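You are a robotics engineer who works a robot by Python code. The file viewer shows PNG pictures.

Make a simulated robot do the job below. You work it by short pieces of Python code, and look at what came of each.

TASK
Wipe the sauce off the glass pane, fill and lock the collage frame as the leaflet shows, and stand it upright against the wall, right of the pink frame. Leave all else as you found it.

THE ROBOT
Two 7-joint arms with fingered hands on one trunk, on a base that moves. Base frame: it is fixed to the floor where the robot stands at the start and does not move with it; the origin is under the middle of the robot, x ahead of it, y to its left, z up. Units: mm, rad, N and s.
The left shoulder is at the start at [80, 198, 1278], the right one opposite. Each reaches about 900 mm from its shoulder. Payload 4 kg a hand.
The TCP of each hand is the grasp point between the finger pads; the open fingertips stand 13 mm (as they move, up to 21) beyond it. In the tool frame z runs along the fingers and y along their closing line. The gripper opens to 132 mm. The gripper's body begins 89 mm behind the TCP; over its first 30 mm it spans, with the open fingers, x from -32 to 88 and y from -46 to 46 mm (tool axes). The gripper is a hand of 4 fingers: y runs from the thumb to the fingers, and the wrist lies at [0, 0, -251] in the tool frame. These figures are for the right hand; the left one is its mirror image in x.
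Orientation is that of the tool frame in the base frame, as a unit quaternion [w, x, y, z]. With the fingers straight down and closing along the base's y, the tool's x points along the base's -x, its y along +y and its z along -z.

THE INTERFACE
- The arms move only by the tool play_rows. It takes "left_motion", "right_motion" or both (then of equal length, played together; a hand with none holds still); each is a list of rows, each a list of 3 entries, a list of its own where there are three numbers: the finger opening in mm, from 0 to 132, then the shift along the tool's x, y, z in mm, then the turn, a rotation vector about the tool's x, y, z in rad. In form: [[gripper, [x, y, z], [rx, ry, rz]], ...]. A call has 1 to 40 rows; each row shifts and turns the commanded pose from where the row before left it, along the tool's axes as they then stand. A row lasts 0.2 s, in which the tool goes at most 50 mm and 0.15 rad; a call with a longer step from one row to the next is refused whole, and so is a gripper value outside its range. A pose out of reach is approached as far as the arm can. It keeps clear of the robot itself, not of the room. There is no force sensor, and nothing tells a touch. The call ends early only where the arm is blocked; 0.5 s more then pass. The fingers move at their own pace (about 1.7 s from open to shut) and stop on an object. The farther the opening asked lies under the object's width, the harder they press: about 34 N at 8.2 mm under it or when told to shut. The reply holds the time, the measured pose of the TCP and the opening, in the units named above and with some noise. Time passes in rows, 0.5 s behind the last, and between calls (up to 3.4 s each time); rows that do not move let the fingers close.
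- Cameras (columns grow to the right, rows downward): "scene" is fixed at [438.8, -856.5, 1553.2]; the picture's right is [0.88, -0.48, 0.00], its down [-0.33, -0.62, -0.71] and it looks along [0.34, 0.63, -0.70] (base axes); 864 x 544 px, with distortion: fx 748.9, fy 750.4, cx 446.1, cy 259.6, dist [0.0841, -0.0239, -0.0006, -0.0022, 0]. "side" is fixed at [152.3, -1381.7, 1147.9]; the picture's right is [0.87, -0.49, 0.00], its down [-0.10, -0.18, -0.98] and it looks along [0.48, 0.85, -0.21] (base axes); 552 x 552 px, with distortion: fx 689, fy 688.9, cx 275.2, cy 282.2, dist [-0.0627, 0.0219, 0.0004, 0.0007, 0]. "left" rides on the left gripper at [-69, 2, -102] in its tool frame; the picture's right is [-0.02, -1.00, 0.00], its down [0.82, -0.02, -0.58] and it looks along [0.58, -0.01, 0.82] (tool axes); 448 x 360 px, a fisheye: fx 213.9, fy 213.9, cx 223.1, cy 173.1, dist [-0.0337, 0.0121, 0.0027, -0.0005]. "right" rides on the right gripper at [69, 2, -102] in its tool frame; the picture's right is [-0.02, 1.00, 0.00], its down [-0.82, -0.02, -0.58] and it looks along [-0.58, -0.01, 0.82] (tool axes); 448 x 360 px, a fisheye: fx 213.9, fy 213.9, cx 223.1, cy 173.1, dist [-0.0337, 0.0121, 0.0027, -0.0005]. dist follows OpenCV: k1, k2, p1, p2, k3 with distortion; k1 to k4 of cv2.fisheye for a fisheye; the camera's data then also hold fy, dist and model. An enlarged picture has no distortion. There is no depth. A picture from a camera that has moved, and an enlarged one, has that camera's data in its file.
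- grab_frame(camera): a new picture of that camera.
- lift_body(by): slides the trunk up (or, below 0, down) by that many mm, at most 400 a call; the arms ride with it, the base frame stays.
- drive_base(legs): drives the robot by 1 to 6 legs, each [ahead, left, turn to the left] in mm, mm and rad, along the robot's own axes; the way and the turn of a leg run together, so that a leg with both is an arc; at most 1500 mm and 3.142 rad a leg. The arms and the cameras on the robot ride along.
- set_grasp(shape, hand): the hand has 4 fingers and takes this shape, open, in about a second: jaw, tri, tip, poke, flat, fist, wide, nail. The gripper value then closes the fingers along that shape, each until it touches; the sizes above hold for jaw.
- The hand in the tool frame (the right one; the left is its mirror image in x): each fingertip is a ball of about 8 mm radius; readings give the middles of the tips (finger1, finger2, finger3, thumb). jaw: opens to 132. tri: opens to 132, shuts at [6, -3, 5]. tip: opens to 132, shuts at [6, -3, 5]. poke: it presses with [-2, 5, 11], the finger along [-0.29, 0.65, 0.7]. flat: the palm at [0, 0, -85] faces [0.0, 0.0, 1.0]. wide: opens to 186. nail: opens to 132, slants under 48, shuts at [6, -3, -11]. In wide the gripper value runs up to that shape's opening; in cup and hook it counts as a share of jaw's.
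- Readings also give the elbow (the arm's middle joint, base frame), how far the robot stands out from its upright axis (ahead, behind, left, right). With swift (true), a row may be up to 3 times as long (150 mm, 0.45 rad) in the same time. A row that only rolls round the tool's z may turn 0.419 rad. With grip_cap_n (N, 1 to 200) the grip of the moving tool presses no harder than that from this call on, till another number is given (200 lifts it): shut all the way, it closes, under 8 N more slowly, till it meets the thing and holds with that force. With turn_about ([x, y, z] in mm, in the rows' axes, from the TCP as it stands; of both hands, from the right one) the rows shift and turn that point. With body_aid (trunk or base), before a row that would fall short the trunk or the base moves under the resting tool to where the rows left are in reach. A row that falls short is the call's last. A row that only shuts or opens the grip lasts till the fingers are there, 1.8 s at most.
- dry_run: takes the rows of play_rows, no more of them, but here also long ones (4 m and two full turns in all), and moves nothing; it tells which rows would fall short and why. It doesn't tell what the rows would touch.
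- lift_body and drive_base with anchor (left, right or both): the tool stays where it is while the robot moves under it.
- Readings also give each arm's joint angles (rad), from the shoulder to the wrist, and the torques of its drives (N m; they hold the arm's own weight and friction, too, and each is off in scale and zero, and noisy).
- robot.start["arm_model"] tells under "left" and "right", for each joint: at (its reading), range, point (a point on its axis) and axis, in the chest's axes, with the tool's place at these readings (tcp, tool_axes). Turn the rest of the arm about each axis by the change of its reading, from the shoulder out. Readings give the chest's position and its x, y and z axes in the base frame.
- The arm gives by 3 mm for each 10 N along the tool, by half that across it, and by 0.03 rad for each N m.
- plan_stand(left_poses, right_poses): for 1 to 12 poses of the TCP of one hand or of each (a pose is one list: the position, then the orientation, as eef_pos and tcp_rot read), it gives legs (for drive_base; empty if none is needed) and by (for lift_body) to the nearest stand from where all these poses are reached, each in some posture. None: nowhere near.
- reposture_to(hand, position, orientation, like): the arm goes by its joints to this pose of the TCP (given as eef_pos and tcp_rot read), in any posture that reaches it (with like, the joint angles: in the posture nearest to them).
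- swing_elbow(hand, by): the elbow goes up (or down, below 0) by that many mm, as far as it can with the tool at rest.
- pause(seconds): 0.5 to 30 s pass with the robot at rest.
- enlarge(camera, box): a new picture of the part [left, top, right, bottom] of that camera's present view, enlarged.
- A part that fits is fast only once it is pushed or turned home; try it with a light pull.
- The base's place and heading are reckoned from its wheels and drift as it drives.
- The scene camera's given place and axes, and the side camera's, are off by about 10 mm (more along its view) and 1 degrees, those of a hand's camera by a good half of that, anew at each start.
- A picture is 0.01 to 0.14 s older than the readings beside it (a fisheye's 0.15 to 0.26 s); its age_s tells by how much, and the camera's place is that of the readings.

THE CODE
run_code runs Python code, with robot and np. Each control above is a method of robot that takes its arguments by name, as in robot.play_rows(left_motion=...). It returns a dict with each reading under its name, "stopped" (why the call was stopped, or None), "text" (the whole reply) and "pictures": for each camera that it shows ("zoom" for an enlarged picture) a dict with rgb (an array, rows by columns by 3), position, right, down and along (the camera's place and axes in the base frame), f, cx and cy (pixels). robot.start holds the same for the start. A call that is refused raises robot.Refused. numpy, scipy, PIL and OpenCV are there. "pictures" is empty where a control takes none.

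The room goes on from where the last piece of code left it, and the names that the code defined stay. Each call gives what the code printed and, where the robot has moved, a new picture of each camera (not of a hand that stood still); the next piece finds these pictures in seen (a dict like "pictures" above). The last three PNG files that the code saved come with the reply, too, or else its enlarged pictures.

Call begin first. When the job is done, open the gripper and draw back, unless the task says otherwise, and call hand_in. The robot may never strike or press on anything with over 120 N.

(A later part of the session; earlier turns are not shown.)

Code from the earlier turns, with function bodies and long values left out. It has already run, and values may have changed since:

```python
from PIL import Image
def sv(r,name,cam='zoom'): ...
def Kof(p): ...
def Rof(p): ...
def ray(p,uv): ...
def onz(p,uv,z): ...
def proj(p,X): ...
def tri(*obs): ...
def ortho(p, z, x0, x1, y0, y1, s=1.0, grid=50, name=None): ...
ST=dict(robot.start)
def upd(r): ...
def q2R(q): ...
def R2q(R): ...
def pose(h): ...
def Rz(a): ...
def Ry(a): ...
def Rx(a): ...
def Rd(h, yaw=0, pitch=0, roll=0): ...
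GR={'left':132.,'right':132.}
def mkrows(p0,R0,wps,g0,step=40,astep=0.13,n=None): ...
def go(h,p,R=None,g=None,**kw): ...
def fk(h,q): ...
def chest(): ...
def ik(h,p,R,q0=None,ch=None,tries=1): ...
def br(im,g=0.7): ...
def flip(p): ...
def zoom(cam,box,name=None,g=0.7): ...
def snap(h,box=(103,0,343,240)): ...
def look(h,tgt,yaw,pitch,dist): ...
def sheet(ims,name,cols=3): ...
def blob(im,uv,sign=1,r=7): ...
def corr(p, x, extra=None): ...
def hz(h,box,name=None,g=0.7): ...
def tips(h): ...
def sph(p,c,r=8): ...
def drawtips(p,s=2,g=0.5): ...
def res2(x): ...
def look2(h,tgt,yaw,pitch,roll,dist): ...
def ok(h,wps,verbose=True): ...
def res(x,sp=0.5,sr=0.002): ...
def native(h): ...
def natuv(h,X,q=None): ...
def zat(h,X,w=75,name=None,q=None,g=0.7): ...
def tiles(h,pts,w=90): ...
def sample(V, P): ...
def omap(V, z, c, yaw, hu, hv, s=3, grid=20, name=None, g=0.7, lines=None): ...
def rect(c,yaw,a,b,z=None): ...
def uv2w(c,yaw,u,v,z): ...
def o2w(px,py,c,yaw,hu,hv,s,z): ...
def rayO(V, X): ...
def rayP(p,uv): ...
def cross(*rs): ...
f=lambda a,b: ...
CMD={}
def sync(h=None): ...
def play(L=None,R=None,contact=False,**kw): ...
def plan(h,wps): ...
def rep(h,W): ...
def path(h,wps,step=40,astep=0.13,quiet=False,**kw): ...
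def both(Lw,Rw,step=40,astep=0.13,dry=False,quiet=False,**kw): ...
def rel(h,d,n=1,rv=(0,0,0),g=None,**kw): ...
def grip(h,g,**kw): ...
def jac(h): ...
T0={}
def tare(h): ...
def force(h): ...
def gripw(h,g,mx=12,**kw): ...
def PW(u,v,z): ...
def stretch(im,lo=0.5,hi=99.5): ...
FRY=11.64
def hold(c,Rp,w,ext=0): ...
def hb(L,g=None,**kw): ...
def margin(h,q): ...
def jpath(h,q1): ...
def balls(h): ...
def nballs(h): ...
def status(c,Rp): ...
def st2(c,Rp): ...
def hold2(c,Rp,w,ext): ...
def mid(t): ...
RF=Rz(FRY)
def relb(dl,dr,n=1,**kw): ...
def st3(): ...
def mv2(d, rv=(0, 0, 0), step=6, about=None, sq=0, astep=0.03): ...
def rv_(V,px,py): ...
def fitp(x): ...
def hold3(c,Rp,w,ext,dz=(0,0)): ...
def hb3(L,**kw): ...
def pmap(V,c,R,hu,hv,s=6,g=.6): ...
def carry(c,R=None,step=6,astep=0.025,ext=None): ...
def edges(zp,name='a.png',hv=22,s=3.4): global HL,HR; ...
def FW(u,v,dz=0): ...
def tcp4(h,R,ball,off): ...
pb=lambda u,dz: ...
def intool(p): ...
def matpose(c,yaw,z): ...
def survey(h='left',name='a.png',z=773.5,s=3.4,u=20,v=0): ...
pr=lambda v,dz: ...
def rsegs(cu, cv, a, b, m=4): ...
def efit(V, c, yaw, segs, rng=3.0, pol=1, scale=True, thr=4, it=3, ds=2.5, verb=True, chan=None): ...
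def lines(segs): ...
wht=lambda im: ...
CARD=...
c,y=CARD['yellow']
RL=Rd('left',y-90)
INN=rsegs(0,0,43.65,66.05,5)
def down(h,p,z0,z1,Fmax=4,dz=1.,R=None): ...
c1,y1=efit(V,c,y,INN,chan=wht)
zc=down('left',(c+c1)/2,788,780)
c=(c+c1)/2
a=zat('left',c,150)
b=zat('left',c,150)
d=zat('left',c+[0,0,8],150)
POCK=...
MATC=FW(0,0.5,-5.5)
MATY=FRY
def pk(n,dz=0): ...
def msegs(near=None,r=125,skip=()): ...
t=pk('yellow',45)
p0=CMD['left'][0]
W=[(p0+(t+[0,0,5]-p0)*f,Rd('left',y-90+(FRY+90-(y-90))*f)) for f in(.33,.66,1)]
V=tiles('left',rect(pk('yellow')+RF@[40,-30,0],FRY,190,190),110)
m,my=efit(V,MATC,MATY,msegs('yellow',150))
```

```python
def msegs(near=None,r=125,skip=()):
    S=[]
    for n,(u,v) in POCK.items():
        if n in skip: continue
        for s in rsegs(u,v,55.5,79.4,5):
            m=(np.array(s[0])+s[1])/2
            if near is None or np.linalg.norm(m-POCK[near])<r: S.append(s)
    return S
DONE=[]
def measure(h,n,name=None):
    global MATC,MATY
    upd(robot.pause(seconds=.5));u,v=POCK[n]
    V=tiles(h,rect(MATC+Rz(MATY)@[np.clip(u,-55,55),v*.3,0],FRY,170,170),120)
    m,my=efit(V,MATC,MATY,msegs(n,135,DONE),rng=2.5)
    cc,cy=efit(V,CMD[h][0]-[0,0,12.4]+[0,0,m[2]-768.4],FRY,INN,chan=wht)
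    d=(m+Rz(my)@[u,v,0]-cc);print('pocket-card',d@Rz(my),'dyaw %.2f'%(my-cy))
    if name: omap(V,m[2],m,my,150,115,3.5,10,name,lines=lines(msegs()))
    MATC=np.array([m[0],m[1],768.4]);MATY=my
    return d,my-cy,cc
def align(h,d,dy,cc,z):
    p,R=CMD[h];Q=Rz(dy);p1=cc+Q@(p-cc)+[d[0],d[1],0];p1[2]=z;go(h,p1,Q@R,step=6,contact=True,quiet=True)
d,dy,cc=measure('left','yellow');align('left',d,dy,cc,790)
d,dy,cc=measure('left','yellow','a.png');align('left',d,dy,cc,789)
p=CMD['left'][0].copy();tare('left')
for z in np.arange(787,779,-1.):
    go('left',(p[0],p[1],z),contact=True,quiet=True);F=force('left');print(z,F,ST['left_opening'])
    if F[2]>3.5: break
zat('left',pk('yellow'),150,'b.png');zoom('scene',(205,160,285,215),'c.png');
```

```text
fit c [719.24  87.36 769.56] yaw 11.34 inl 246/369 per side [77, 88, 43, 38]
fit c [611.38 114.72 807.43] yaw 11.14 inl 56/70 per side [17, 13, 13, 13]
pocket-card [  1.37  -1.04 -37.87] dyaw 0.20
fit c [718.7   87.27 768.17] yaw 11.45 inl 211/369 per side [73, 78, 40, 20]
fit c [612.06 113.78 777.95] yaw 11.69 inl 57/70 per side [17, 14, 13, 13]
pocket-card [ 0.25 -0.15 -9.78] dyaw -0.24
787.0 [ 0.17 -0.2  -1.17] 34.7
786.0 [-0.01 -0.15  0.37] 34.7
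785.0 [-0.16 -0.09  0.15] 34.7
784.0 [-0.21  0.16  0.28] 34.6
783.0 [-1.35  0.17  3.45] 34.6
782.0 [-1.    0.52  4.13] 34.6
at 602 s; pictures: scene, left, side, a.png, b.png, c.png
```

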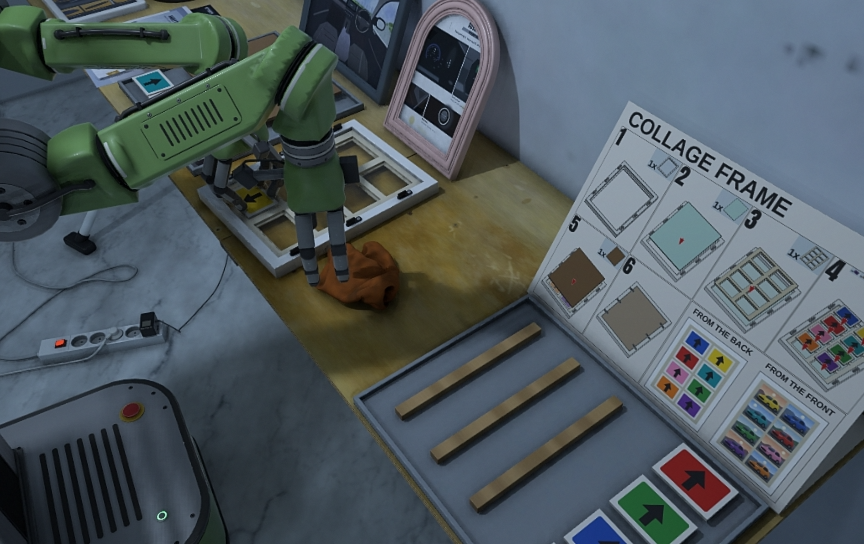

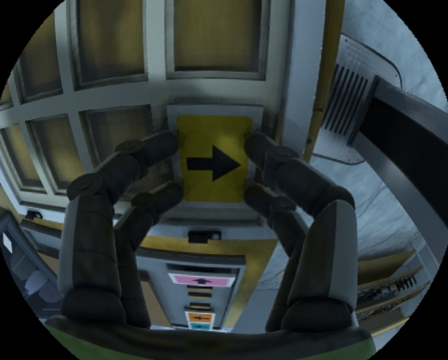

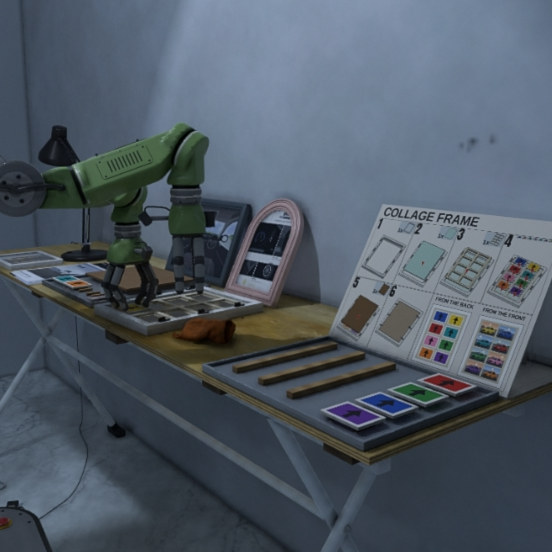

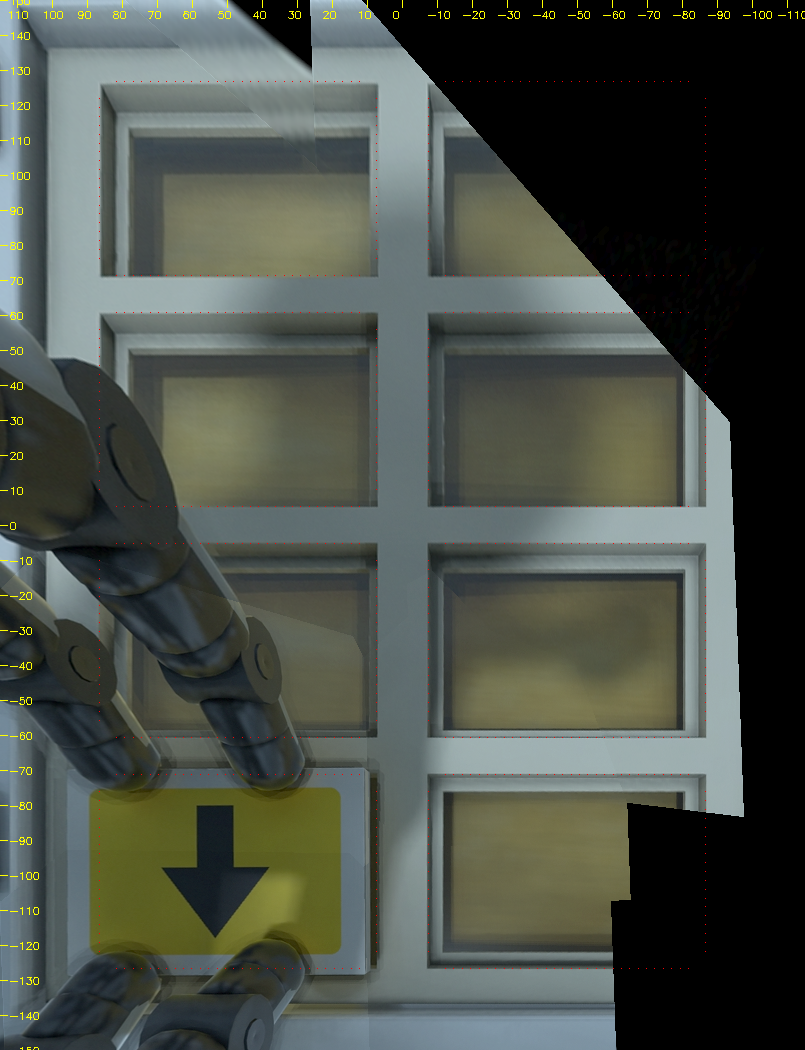

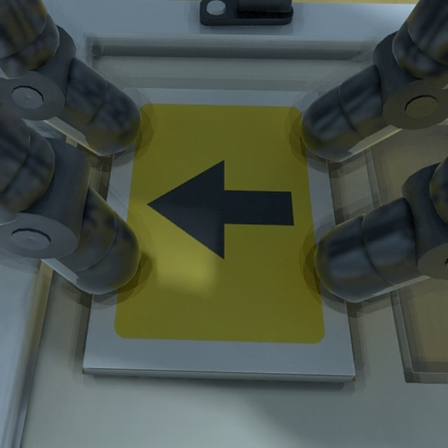

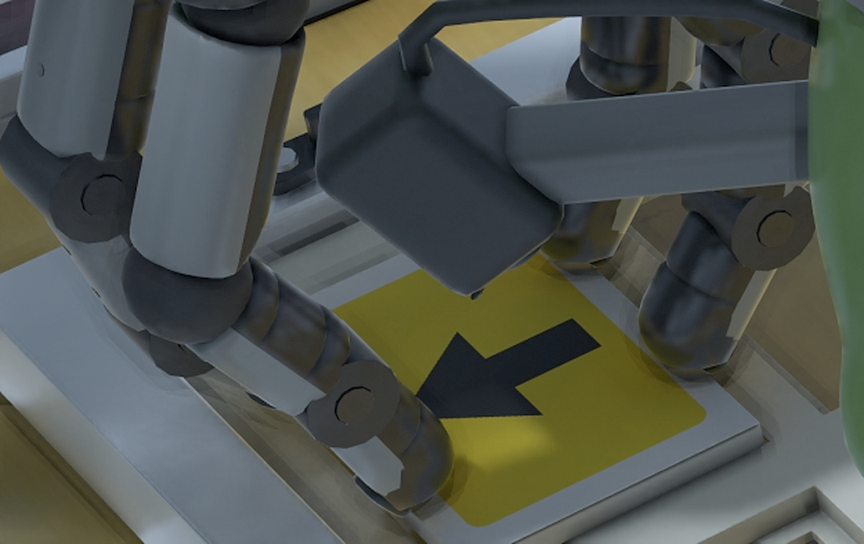

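```python
h='left'
print(force(h))
gripw(h,41,contact=True)
p,R=CMD[h]
go(h,p+[0,0,8],step=4,contact=True)
go(h,p+[0,0,30],step=10,contact=True)
upd(robot.pause(seconds=.5))
V=tiles(h,rect(pk('yellow'),FRY,130,130),90)
omap(V,768.4,pk('yellow'),MATY,55,65,7,10,'a.png',lines=None)
zat(h,pk('yellow'),110,'b.png')
```

```text
[-1.    0.52  4.13]
left grip [41.1, 41.2] t 603.1
left at [612.9 111.8 791. ] err [-0.89 -2.1   1.  ] rot [-0.12 -0.01 -0.28] open 41.2
left at [612.3 112.7 811.2] err [-1.49 -1.2  -0.8 ] rot [-0.12 -0.01 -0.37] open 41.2
at 605 s; pictures: scene, left, side, a.png, b.png
```

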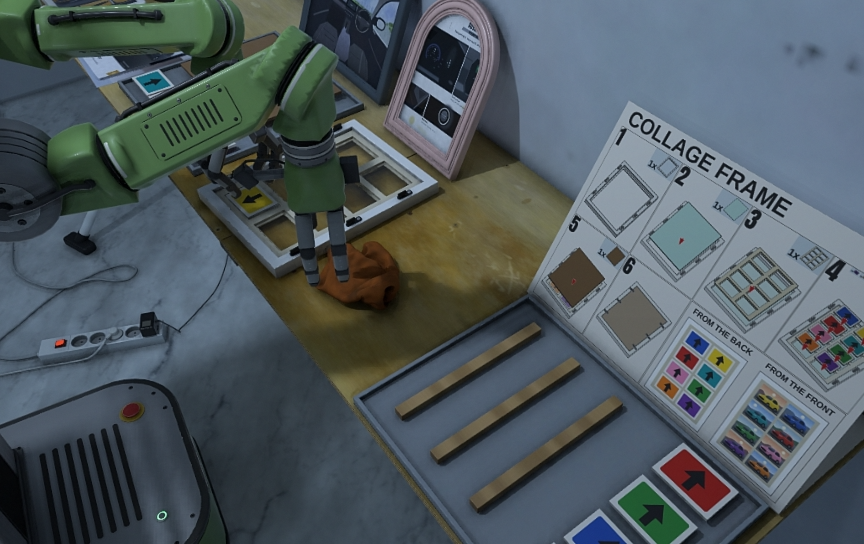

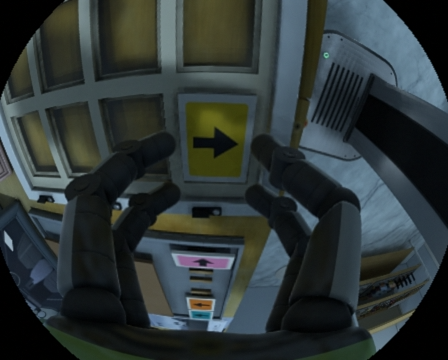

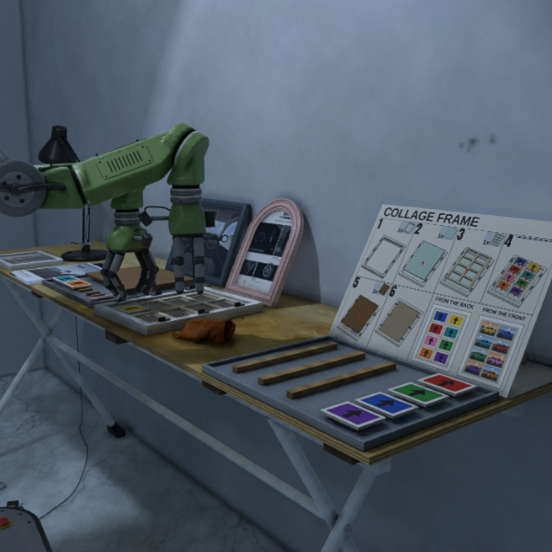

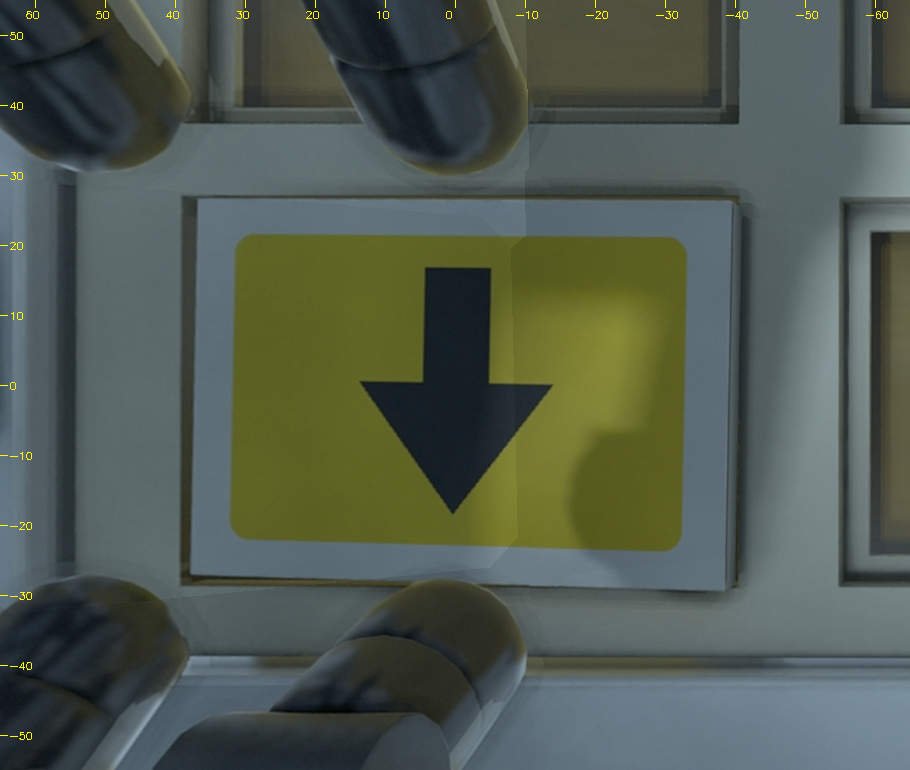

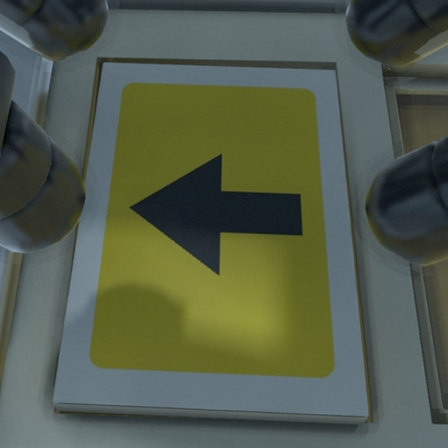

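```python
h='left'
gripw(h,24)
p=pk('yellow')+Rz(MATY)@[0,-8,0]
go(h,(p[0],p[1],795),step=6)
zc=down(h,p,788,779,Fmax=2.5,dz=1.)
U=Rz(MATY)
for d in [(0.6,0.3),(0.6,0.3),(0.6,0.3),(0.6,0.3)]:
    rel(h,U@[d[0],d[1],0],contact=True,quiet=True);print(np.round(force(h)@U,1),ST['left_eef_pos'])
zat(h,pk('yellow'),150,'b.png');None
```

```text
left grip [23.6, 23.6] t 607.1
left at [613.5 104.8 797. ] err [-0.42 -1.03  2.  ] rot [ 0.03  0.   -0.21] open 23.9
left down [(787.0, 0.4), (786.0, 1.4), (785.0, 1.0), (784.0, 2.3), (783.0, 3.7)] contact at 784.2
[-0.1  0.4  3.7] [614.5, 104.4, 786.1]
[-0.8 -0.1  4.4] [615.0, 104.8, 785.9]
[-1.3  0.   4.2] [614.3, 107.0, 784.3]
[-1.1 -0.4  3.4] [616.4, 106.7, 785.1]
at 614 s; pictures: scene, left, side, b.png
```

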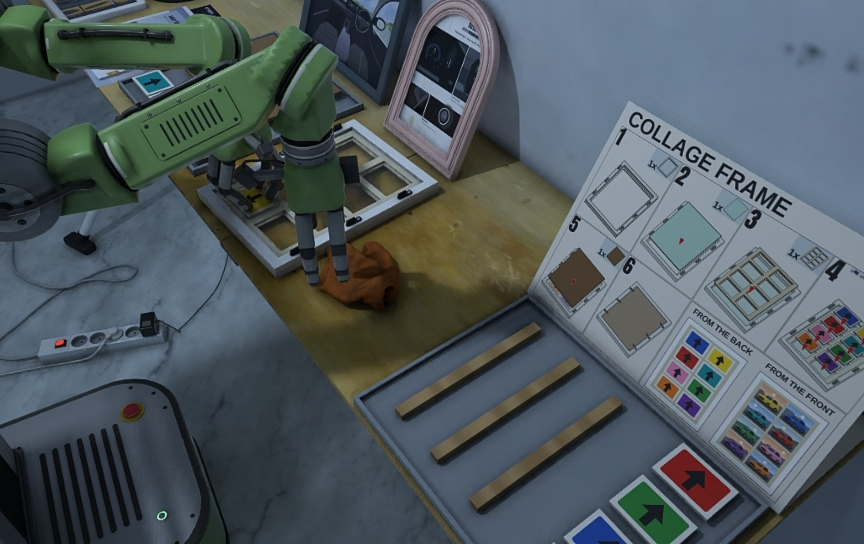

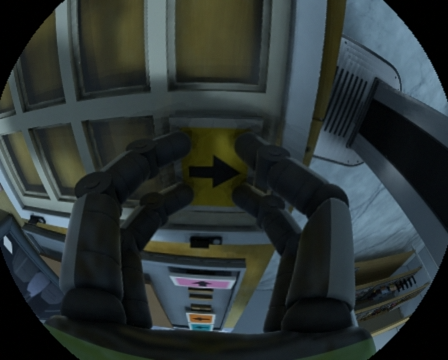

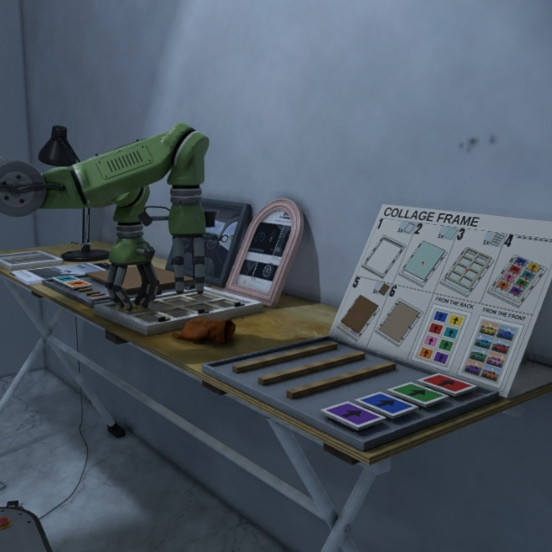

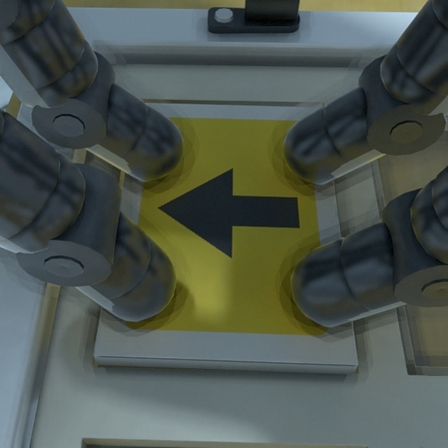

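```python
h='left'
U=Rz(MATY)
c=pk('yellow')
ims=[br(zat(h,c+U@[u,v,0],40)['rgb'],.7) for u,v in [(-27,39),(27,39),(-27,-40),(27,-40)]]
Image.fromarray(np.vstack([np.hstack(ims[:2]),np.hstack(ims[2:])])).save('a.png')
V=tiles(h,rect(pk('yellow'),FRY,100,110),75)
omap(V,768.4,pk('yellow'),MATY,45,55,8,10,'b.png',lines=None);None
```

```text
at 614 s; pictures: a.png, b.png
```

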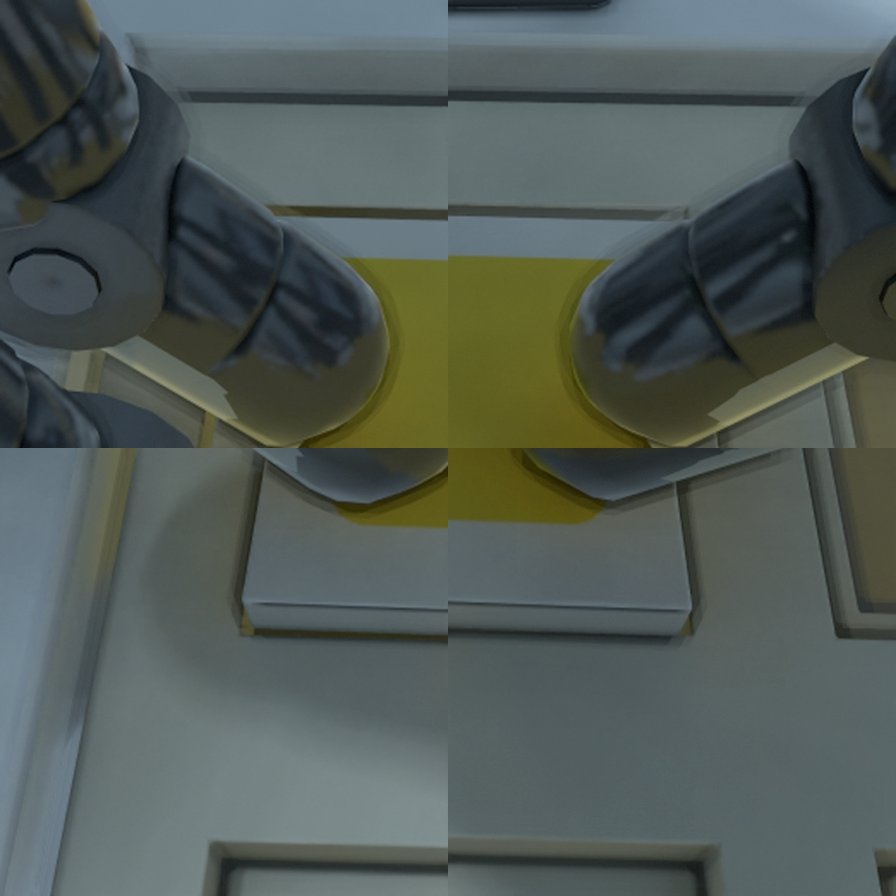

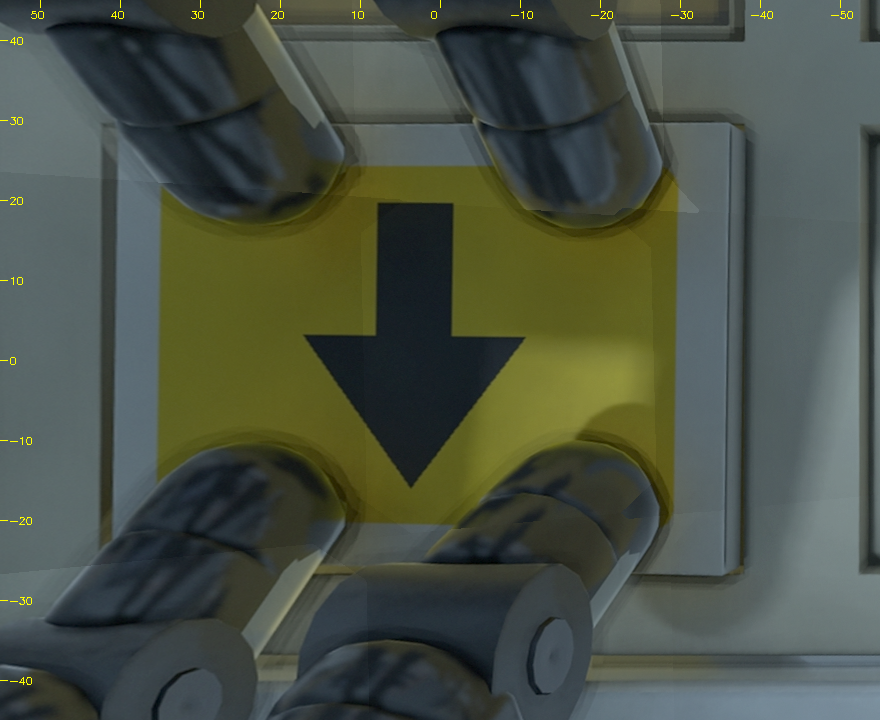

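```python
h='left'
U=Rz(MATY)
for d in [(-0.3,0.6,-.3),(-0.3,0.6,0),(0,0.6,0),(0,0.5,0)]:
    rel(h,U@d,contact=True,quiet=True);print(np.round(force(h)@U,1),ST['left_eef_pos'])
c=pk('yellow')
ims=[br(zat(h,c+U@[u,v,0],40)['rgb'],.7) for u,v in [(-27,39),(27,39),(-27,-40),(27,-40)]]
Image.fromarray(np.vstack([np.hstack(ims[:2]),np.hstack(ims[2:])])).save('a.png')
```

```text
[ 0.  -0.7  4.2] [616.3, 106.7, 785.0]
[-0.4 -1.1  4. ] [615.7, 106.6, 784.7]
[-0.4 -0.9  4.4] [615.1, 108.9, 785.2]
[ 0.9 -0.6 -0.8] [615.4, 109.1, 782.7]
at 616 s; pictures: scene, side, a.png
```

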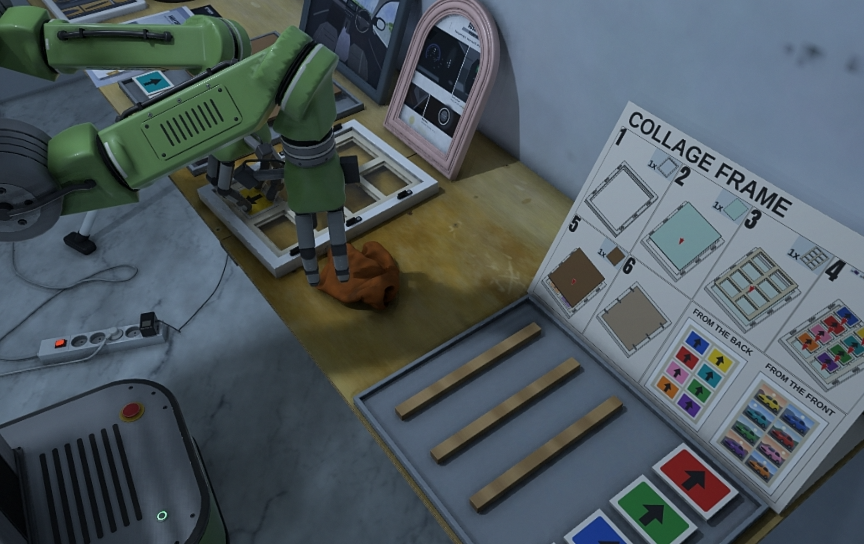

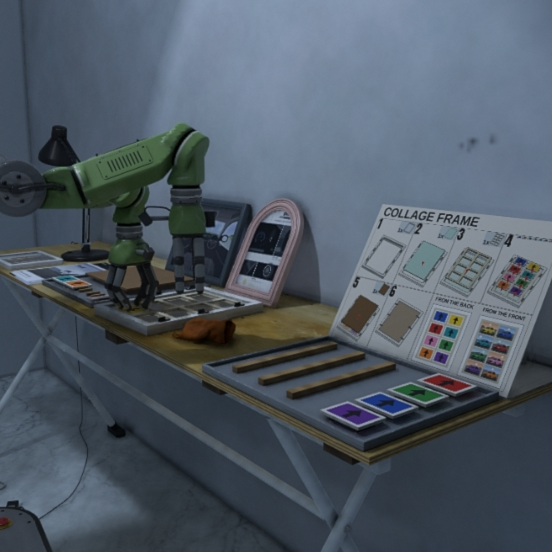

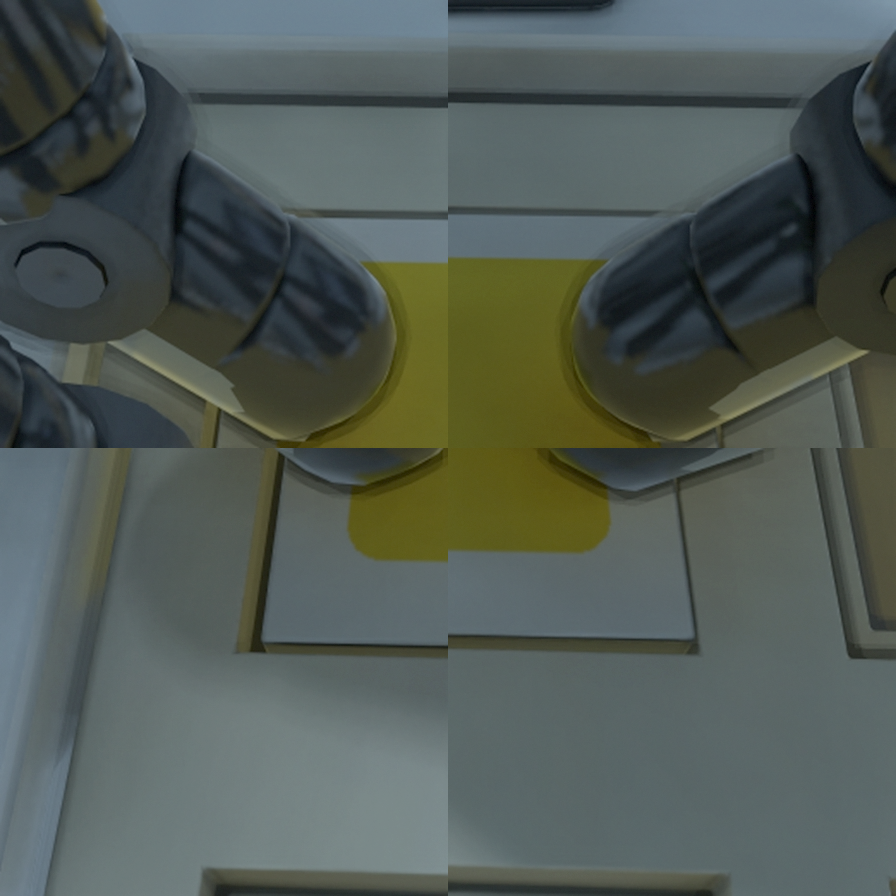

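```python
h='left'
p=CMD[h][0].copy()
zc=down(h,p,784,776,Fmax=4,dz=1.)
go(h,(p[0],p[1],792),step=5,contact=True)
go(h,(p[0],p[1],840),step=20)
gripw(h,70)
V=tiles(h,rect(pk('yellow'),FRY,130,130),90)
omap(V,768.4,pk('yellow'),MATY,55,65,6,10,'a.png',lines=None)
DONE.append('yellow')
print(CARD, ST['left_joint angles'] if 'left_joint angles' in ST else ST.keys())
```

```text
left down [(783.0, 0.0), (782.0, 0.6), (781.0, -0.1), (780.0, 0.1), (779.0, 4.5)] contact at 780.4
left at [614.  109.  793.1] err [-0.99 -0.62  1.1 ] rot [-0.21  0.04 -0.18] open 24.8
left at [614.5 108.7 841. ] err [-0.49 -0.92  1.  ] rot [-0.21  0.04 -0.18] open 24.8
left grip [69.5, 69.5] t 622.2
{'teal': (array([561. , 542.3, 770.9]), 8.15), 'orange': (array([572.7, 461. , 770.9]), 8.1), 'yellow': (array([584.2, 380.2, 770.9]), 8.1)} [-0.463, -0.342, 1.532, 0.504, 0.712, -2.089, 1.368]
at 622 s; pictures: scene, left, side, a.png
```

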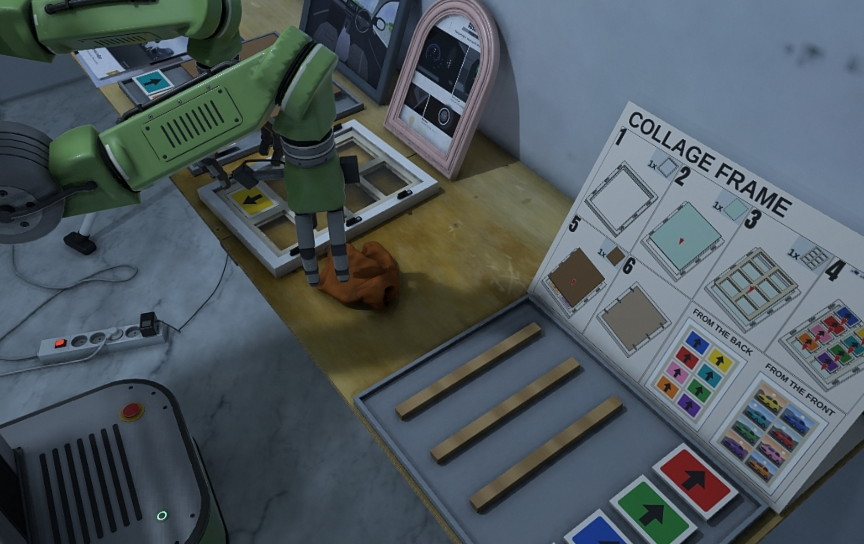

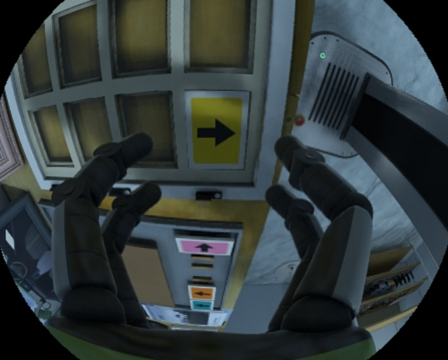

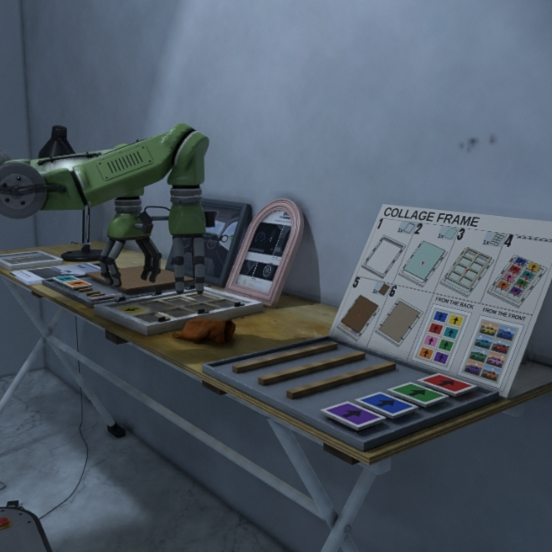

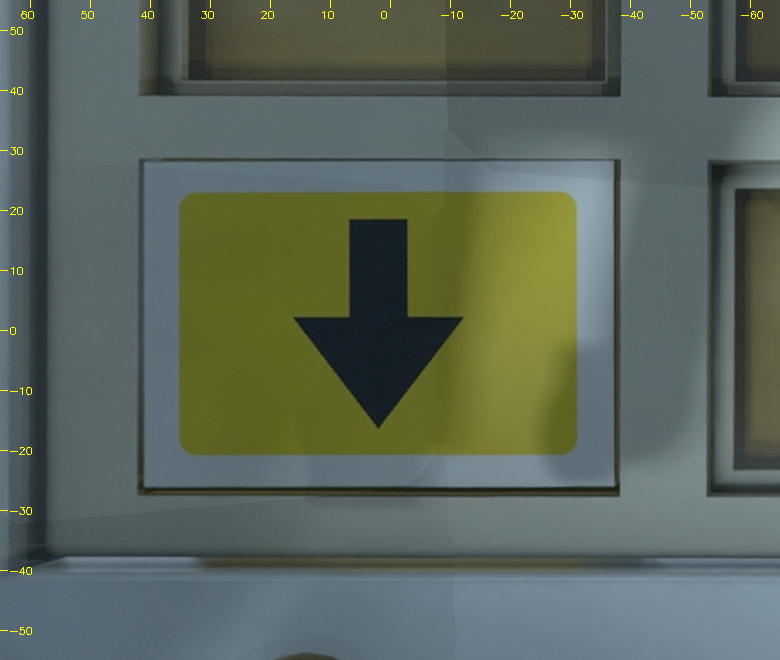

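```python
print(INN)
c,y=CARD['teal']
print(ok('left',[((600,200,860),Rd('left',40),24),((590,400,860),Rd('left',-40),24),((c[0],c[1],830),Rd('left',y-90),24),((c[0],c[1],782),Rd('left',y-90),24)]))
```

```text
[((21.825, -28.025), (21.825, 28.025), (1, 0)), ((-21.825, -28.025), (-21.825, 28.025), (-1, 0)), ((-16.825, 33.025), (16.825, 33.025), (0, 1)), ((-16.825, -33.025), (16.825, -33.025), (0, -1))]
True
at 622 s; pictures: scene, side
```

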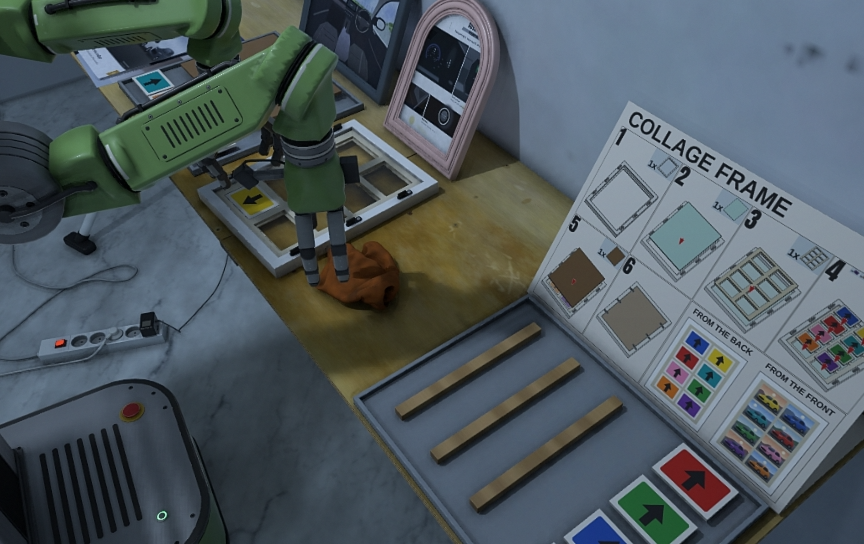

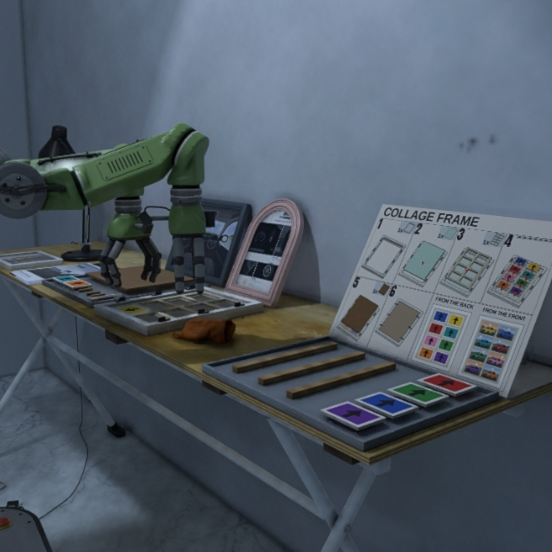

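```python
h='left'
def overcard(h,n,yawoff,via=None,z=815,name='a.png'):
    c,y=CARD[n]
    W=(via or [])+[((c[0],c[1],z+25),Rd(h,y+yawoff),60),((c[0],c[1],z),None,60)]
    r=path(h,W)
    assert not r['stopped']
    upd(robot.pause(seconds=.5))
    V=tiles(h,rect(c,y,80,100),90)
    c1,y1=efit(V,c,y,INN,chan=wht,rng=5,it=4)
    omap(V,c1[2],c1,y1,60,70,5,10,name,lines=[[(27,39),(27,-39),(-27,-39),(-27,39),(27,39)]])
    CARD[n]=(c1,y1);return c1,y1
overcard(h,'teal',-90,[((605,200,860),Rd('left',40),60),((590,400,860),Rd('left',-40),60)])
print(ST['left_joint angles'])
```

```text
left at [561.  544.8 815.2] err [0.  2.5 0.2] rot [-0.23 -0.26  0.04] open 60.3
fit c [561.78 542.89 770.94] yaw 8.24 inl 70/70 per side [22, 22, 13, 13]
[0.653, -0.147, 0.806, 1.265, 0.977, -2.482, -2.679]
at 629 s; pictures: scene, left, side, a.png
```

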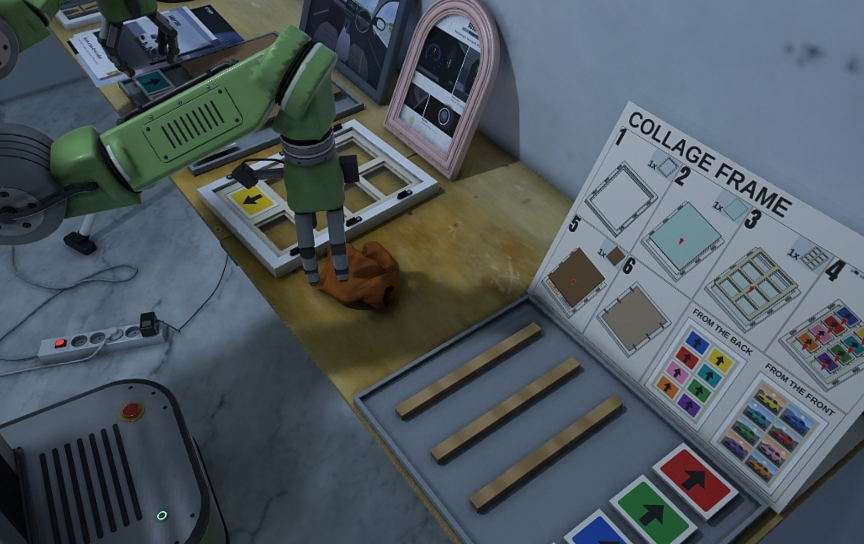

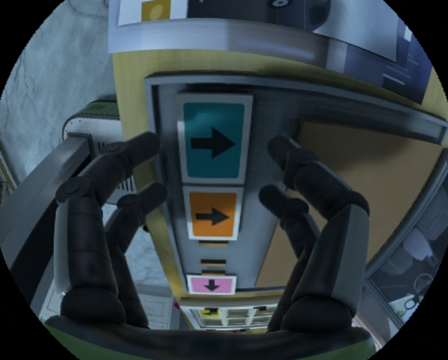

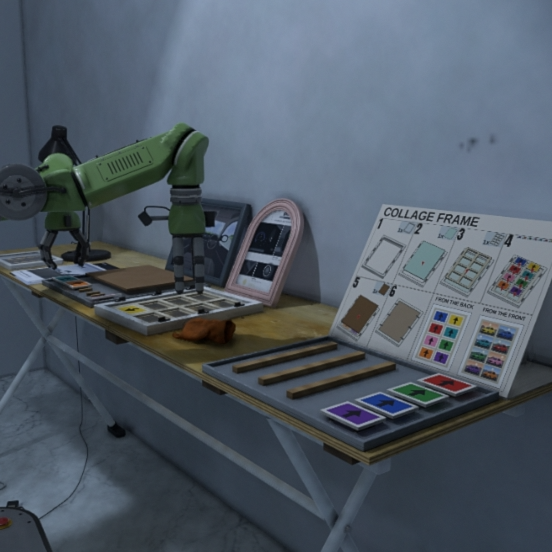

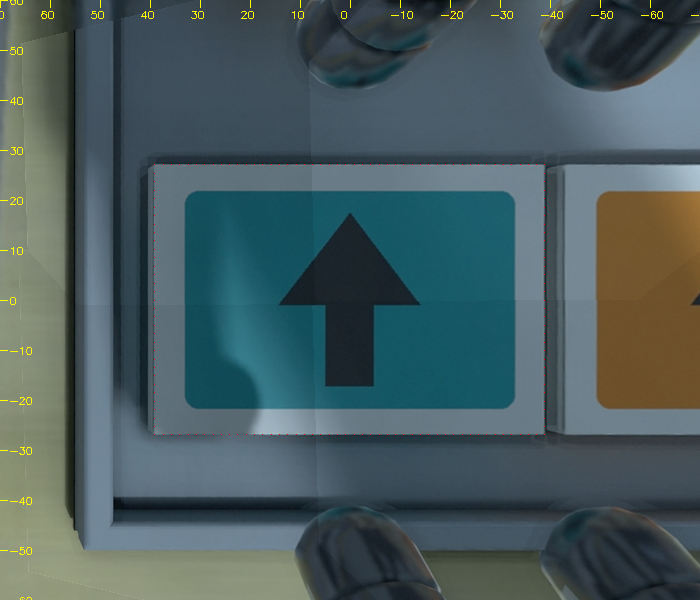

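```python
def pickcard(h,n,yawoff,op=52,depth=1.3,touchop=24,off=(0,0)):
    c,y=CARD[n];p=c+Rz(y)@[off[0],off[1],0]
    go(h,(p[0],p[1],800),Rd(h,y+yawoff),touchop,step=8,quiet=True);gripw(h,touchop)
    for i in range(2): go(h,(p[0],p[1],793-2*i),quiet=True)
    zc=down(h,p,787,779,Fmax=3,dz=1.)
    go(h,(p[0],p[1],zc+4),step=5,contact=True,quiet=True);gripw(h,op,contact=True)
    tare(h)
    go(h,(p[0],p[1],zc-depth),step=2,contact=True,quiet=True);print('F',force(h))
    gripw(h,0,grip_cap_n=8,contact=True);print('F',force(h))
    go(h,(p[0],p[1],zc+6),step=2.5,contact=True,quiet=True)
    go(h,(p[0],p[1],zc+30),step=8,contact=True,quiet=True)
    print('opening',ST[h+'_opening']);return zc
zc=pickcard('left','teal',-90)
zat('left',CMD['left'][0]-[0,0,11],130,'a.png');None
```

```text
left grip [22.3, 22.1] t 630.3
left down [(786.0, -0.9), (785.0, 0.0), (784.0, -0.0), (783.0, 2.1), (782.0, 4.0)] contact at 783.3
left grip [50.7, 50.8] t 636.8
F [-0.13 -0.51 -0.35]
left grip [33.3, 33.9, 30.2, 29.9, 29.9] t 640.6
F [-0.76 -0.29  2.  ]
opening 29.9
at 643 s; pictures: scene, left, side, a.png
```

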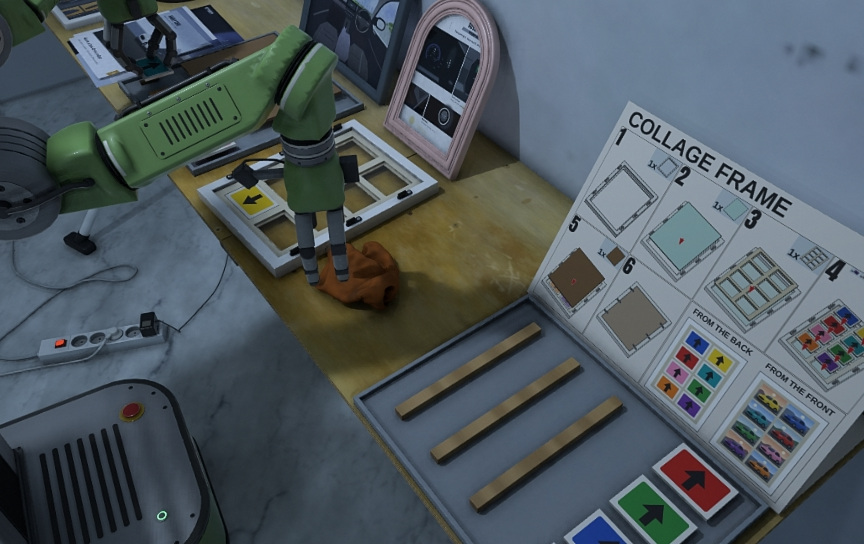

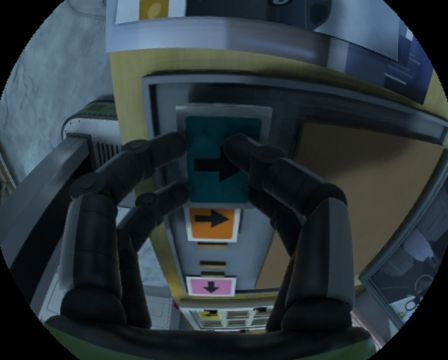

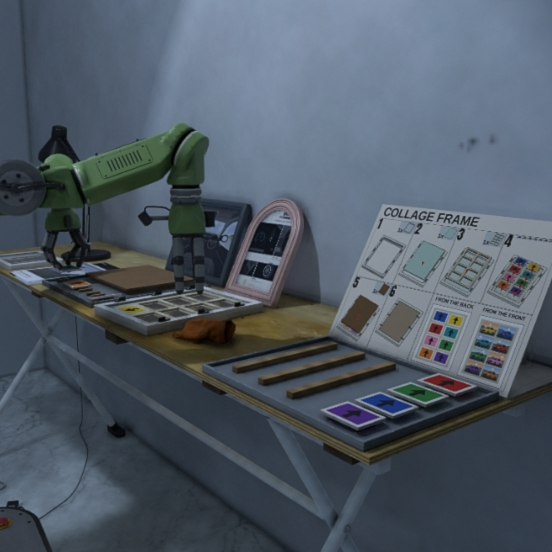

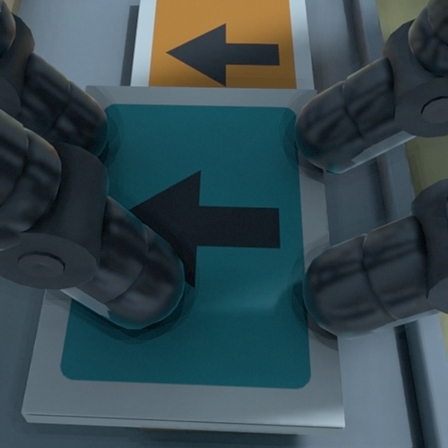

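```python
h='left'
p=CMD[h][0].copy()
print(np.round(tips(h),1) if True else '')
go(h,(p[0],p[1],790),step=6,contact=True,quiet=True)
tare(h)
for z in (787,785,783.5,782.5):
    go(h,(p[0],p[1],z),contact=True,quiet=True);print(z,force(h))
gripw(h,52,contact=True)
print(np.round(tips(h),1))
upd(robot.pause(seconds=.5))
c,y=CARD['teal']
V=tiles(h,rect(c,y,80,100),90)
c1,y1=efit(V,c,y,INN,chan=wht,rng=5,it=4)
omap(V,c1[2],c1,y1,60,70,5,10,'a.png',lines=[[(27,39),(27,-39),(-27,-39),(-27,39),(27,39)]]);print(pose(h))
```

```text
[[538.8 558.1 809. ]
 [543.1 522.3 808.7]
 [596.2 530.7 807.8]
 [573.6 564.2 810.9]]
787 [-0.42  0.1   0.26]
785 [-0.74 -0.54  1.22]
783.5 [ 0.23  0.72 -0.15]
782.5 [-0.58 -0.25  1.09]
left grip [52.1, 52.1] t 649.7
[[526.9 555.6 777.8]
 [531.6 520.4 778. ]
 [598.5 530.2 778.5]
 [594.1 566.3 778.3]]
fit c [565.48 543.13 771.09] yaw 6.94 inl 70/70 per side [22, 22, 13, 13]
(array([562.9, 542.6, 783. ]), array([[ 0.15, -0.99,  0.01],
       [-0.99, -0.15, -0.  ],
       [ 0.  , -0.01, -1.  ]]))
at 650 s; pictures: scene, left, side, a.png
```

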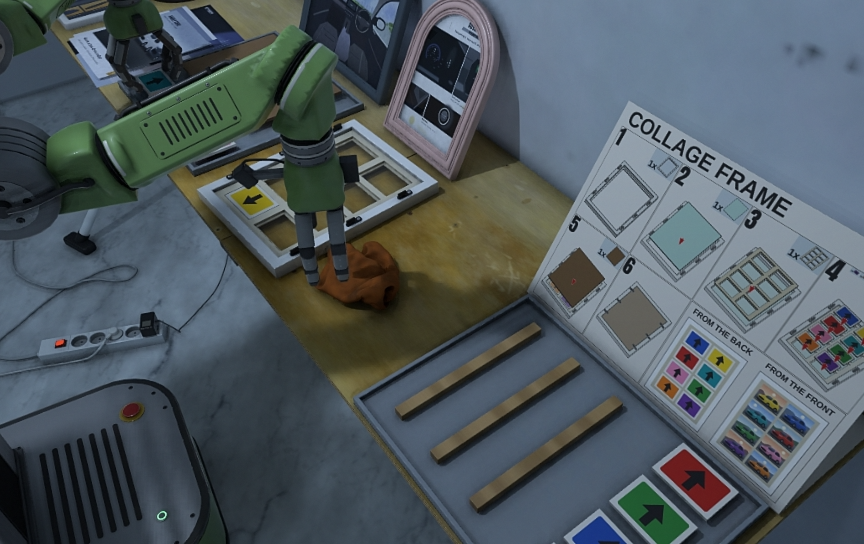

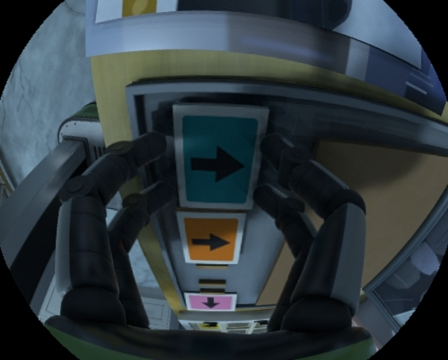

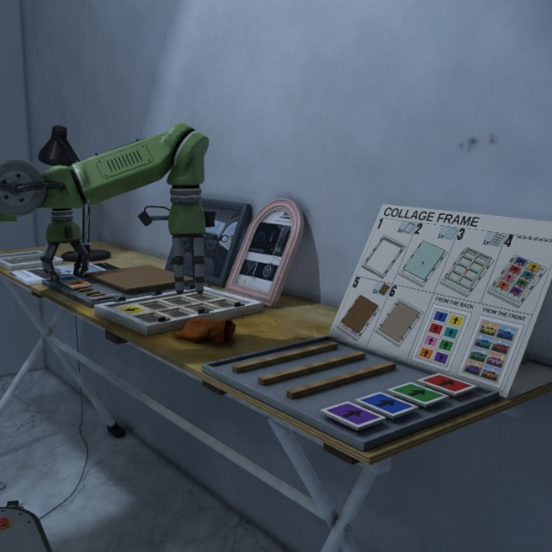

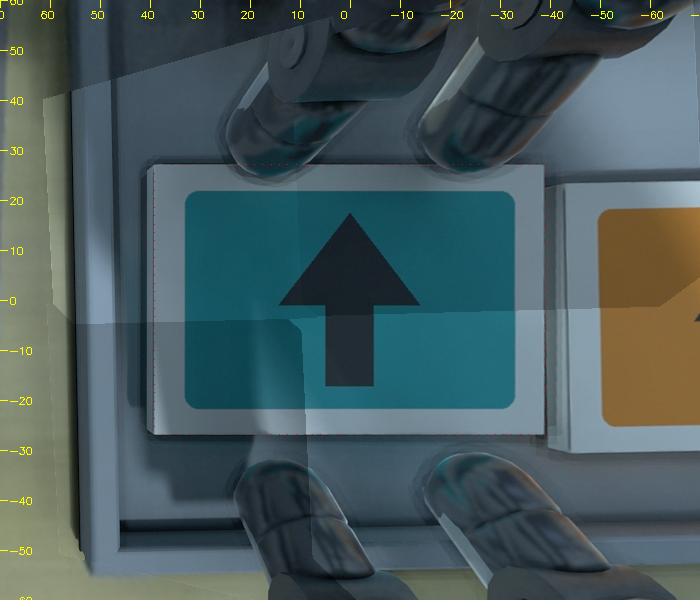

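```python
h='left'
CARD['teal']=(c1,y1)
go(h,(c1[0],c1[1],786),Rd(h,y1-90),step=3,contact=True)
T=[]
for i in range(3):
    go(h,(c1[0],c1[1],785),quiet=True);T.append(tips(h))
print(np.mean(T,0))
tare(h)
go(h,(c1[0],c1[1],781.2),step=2,contact=True);print(force(h));print(tips(h))
gripw(h,0,grip_cap_n=8,contact=True);print(force(h));print(tips(h))
go(h,(c1[0],c1[1],789),step=2.5,contact=True,quiet=True)
go(h,(c1[0],c1[1],812),step=8,contact=True)
zat('left',CMD['left'][0]-[0,0,11],130,'a.png');None
```

```text
left at [565.  544.2 787. ] err [-0.48  1.07  1.  ] rot [0.07 0.25 0.12] open 51.8
[[529.84 556.62 779.94]
 [533.81 521.34 779.98]
 [600.9  529.64 779.9 ]
 [597.33 565.78 779.86]]
left at [565.7 543.8 779.8] err [ 0.22  0.67 -1.4 ] rot [0.05 0.17 0.08] open 51.8
[-0.57 -1.07  1.64]
[[529.91 557.62 774.97]
 [533.88 522.34 775.01]
 [600.96 530.64 774.93]
 [597.4  566.78 774.89]]
left grip [33.8, 35.2, 34.8, 34.8] t 654.9
[-0.71 -0.5   3.68]
[[535.91 558.33 776.55]
 [541.02 521.98 777.08]
 [595.2  528.78 777.66]
 [587.48 565.01 776.83]]
left at [565.6 543.8 812.6] err [0.12 0.67 0.6 ] rot [0.13 0.09 0.08] open 34.8
at 657 s; pictures: scene, left, side, a.png
```

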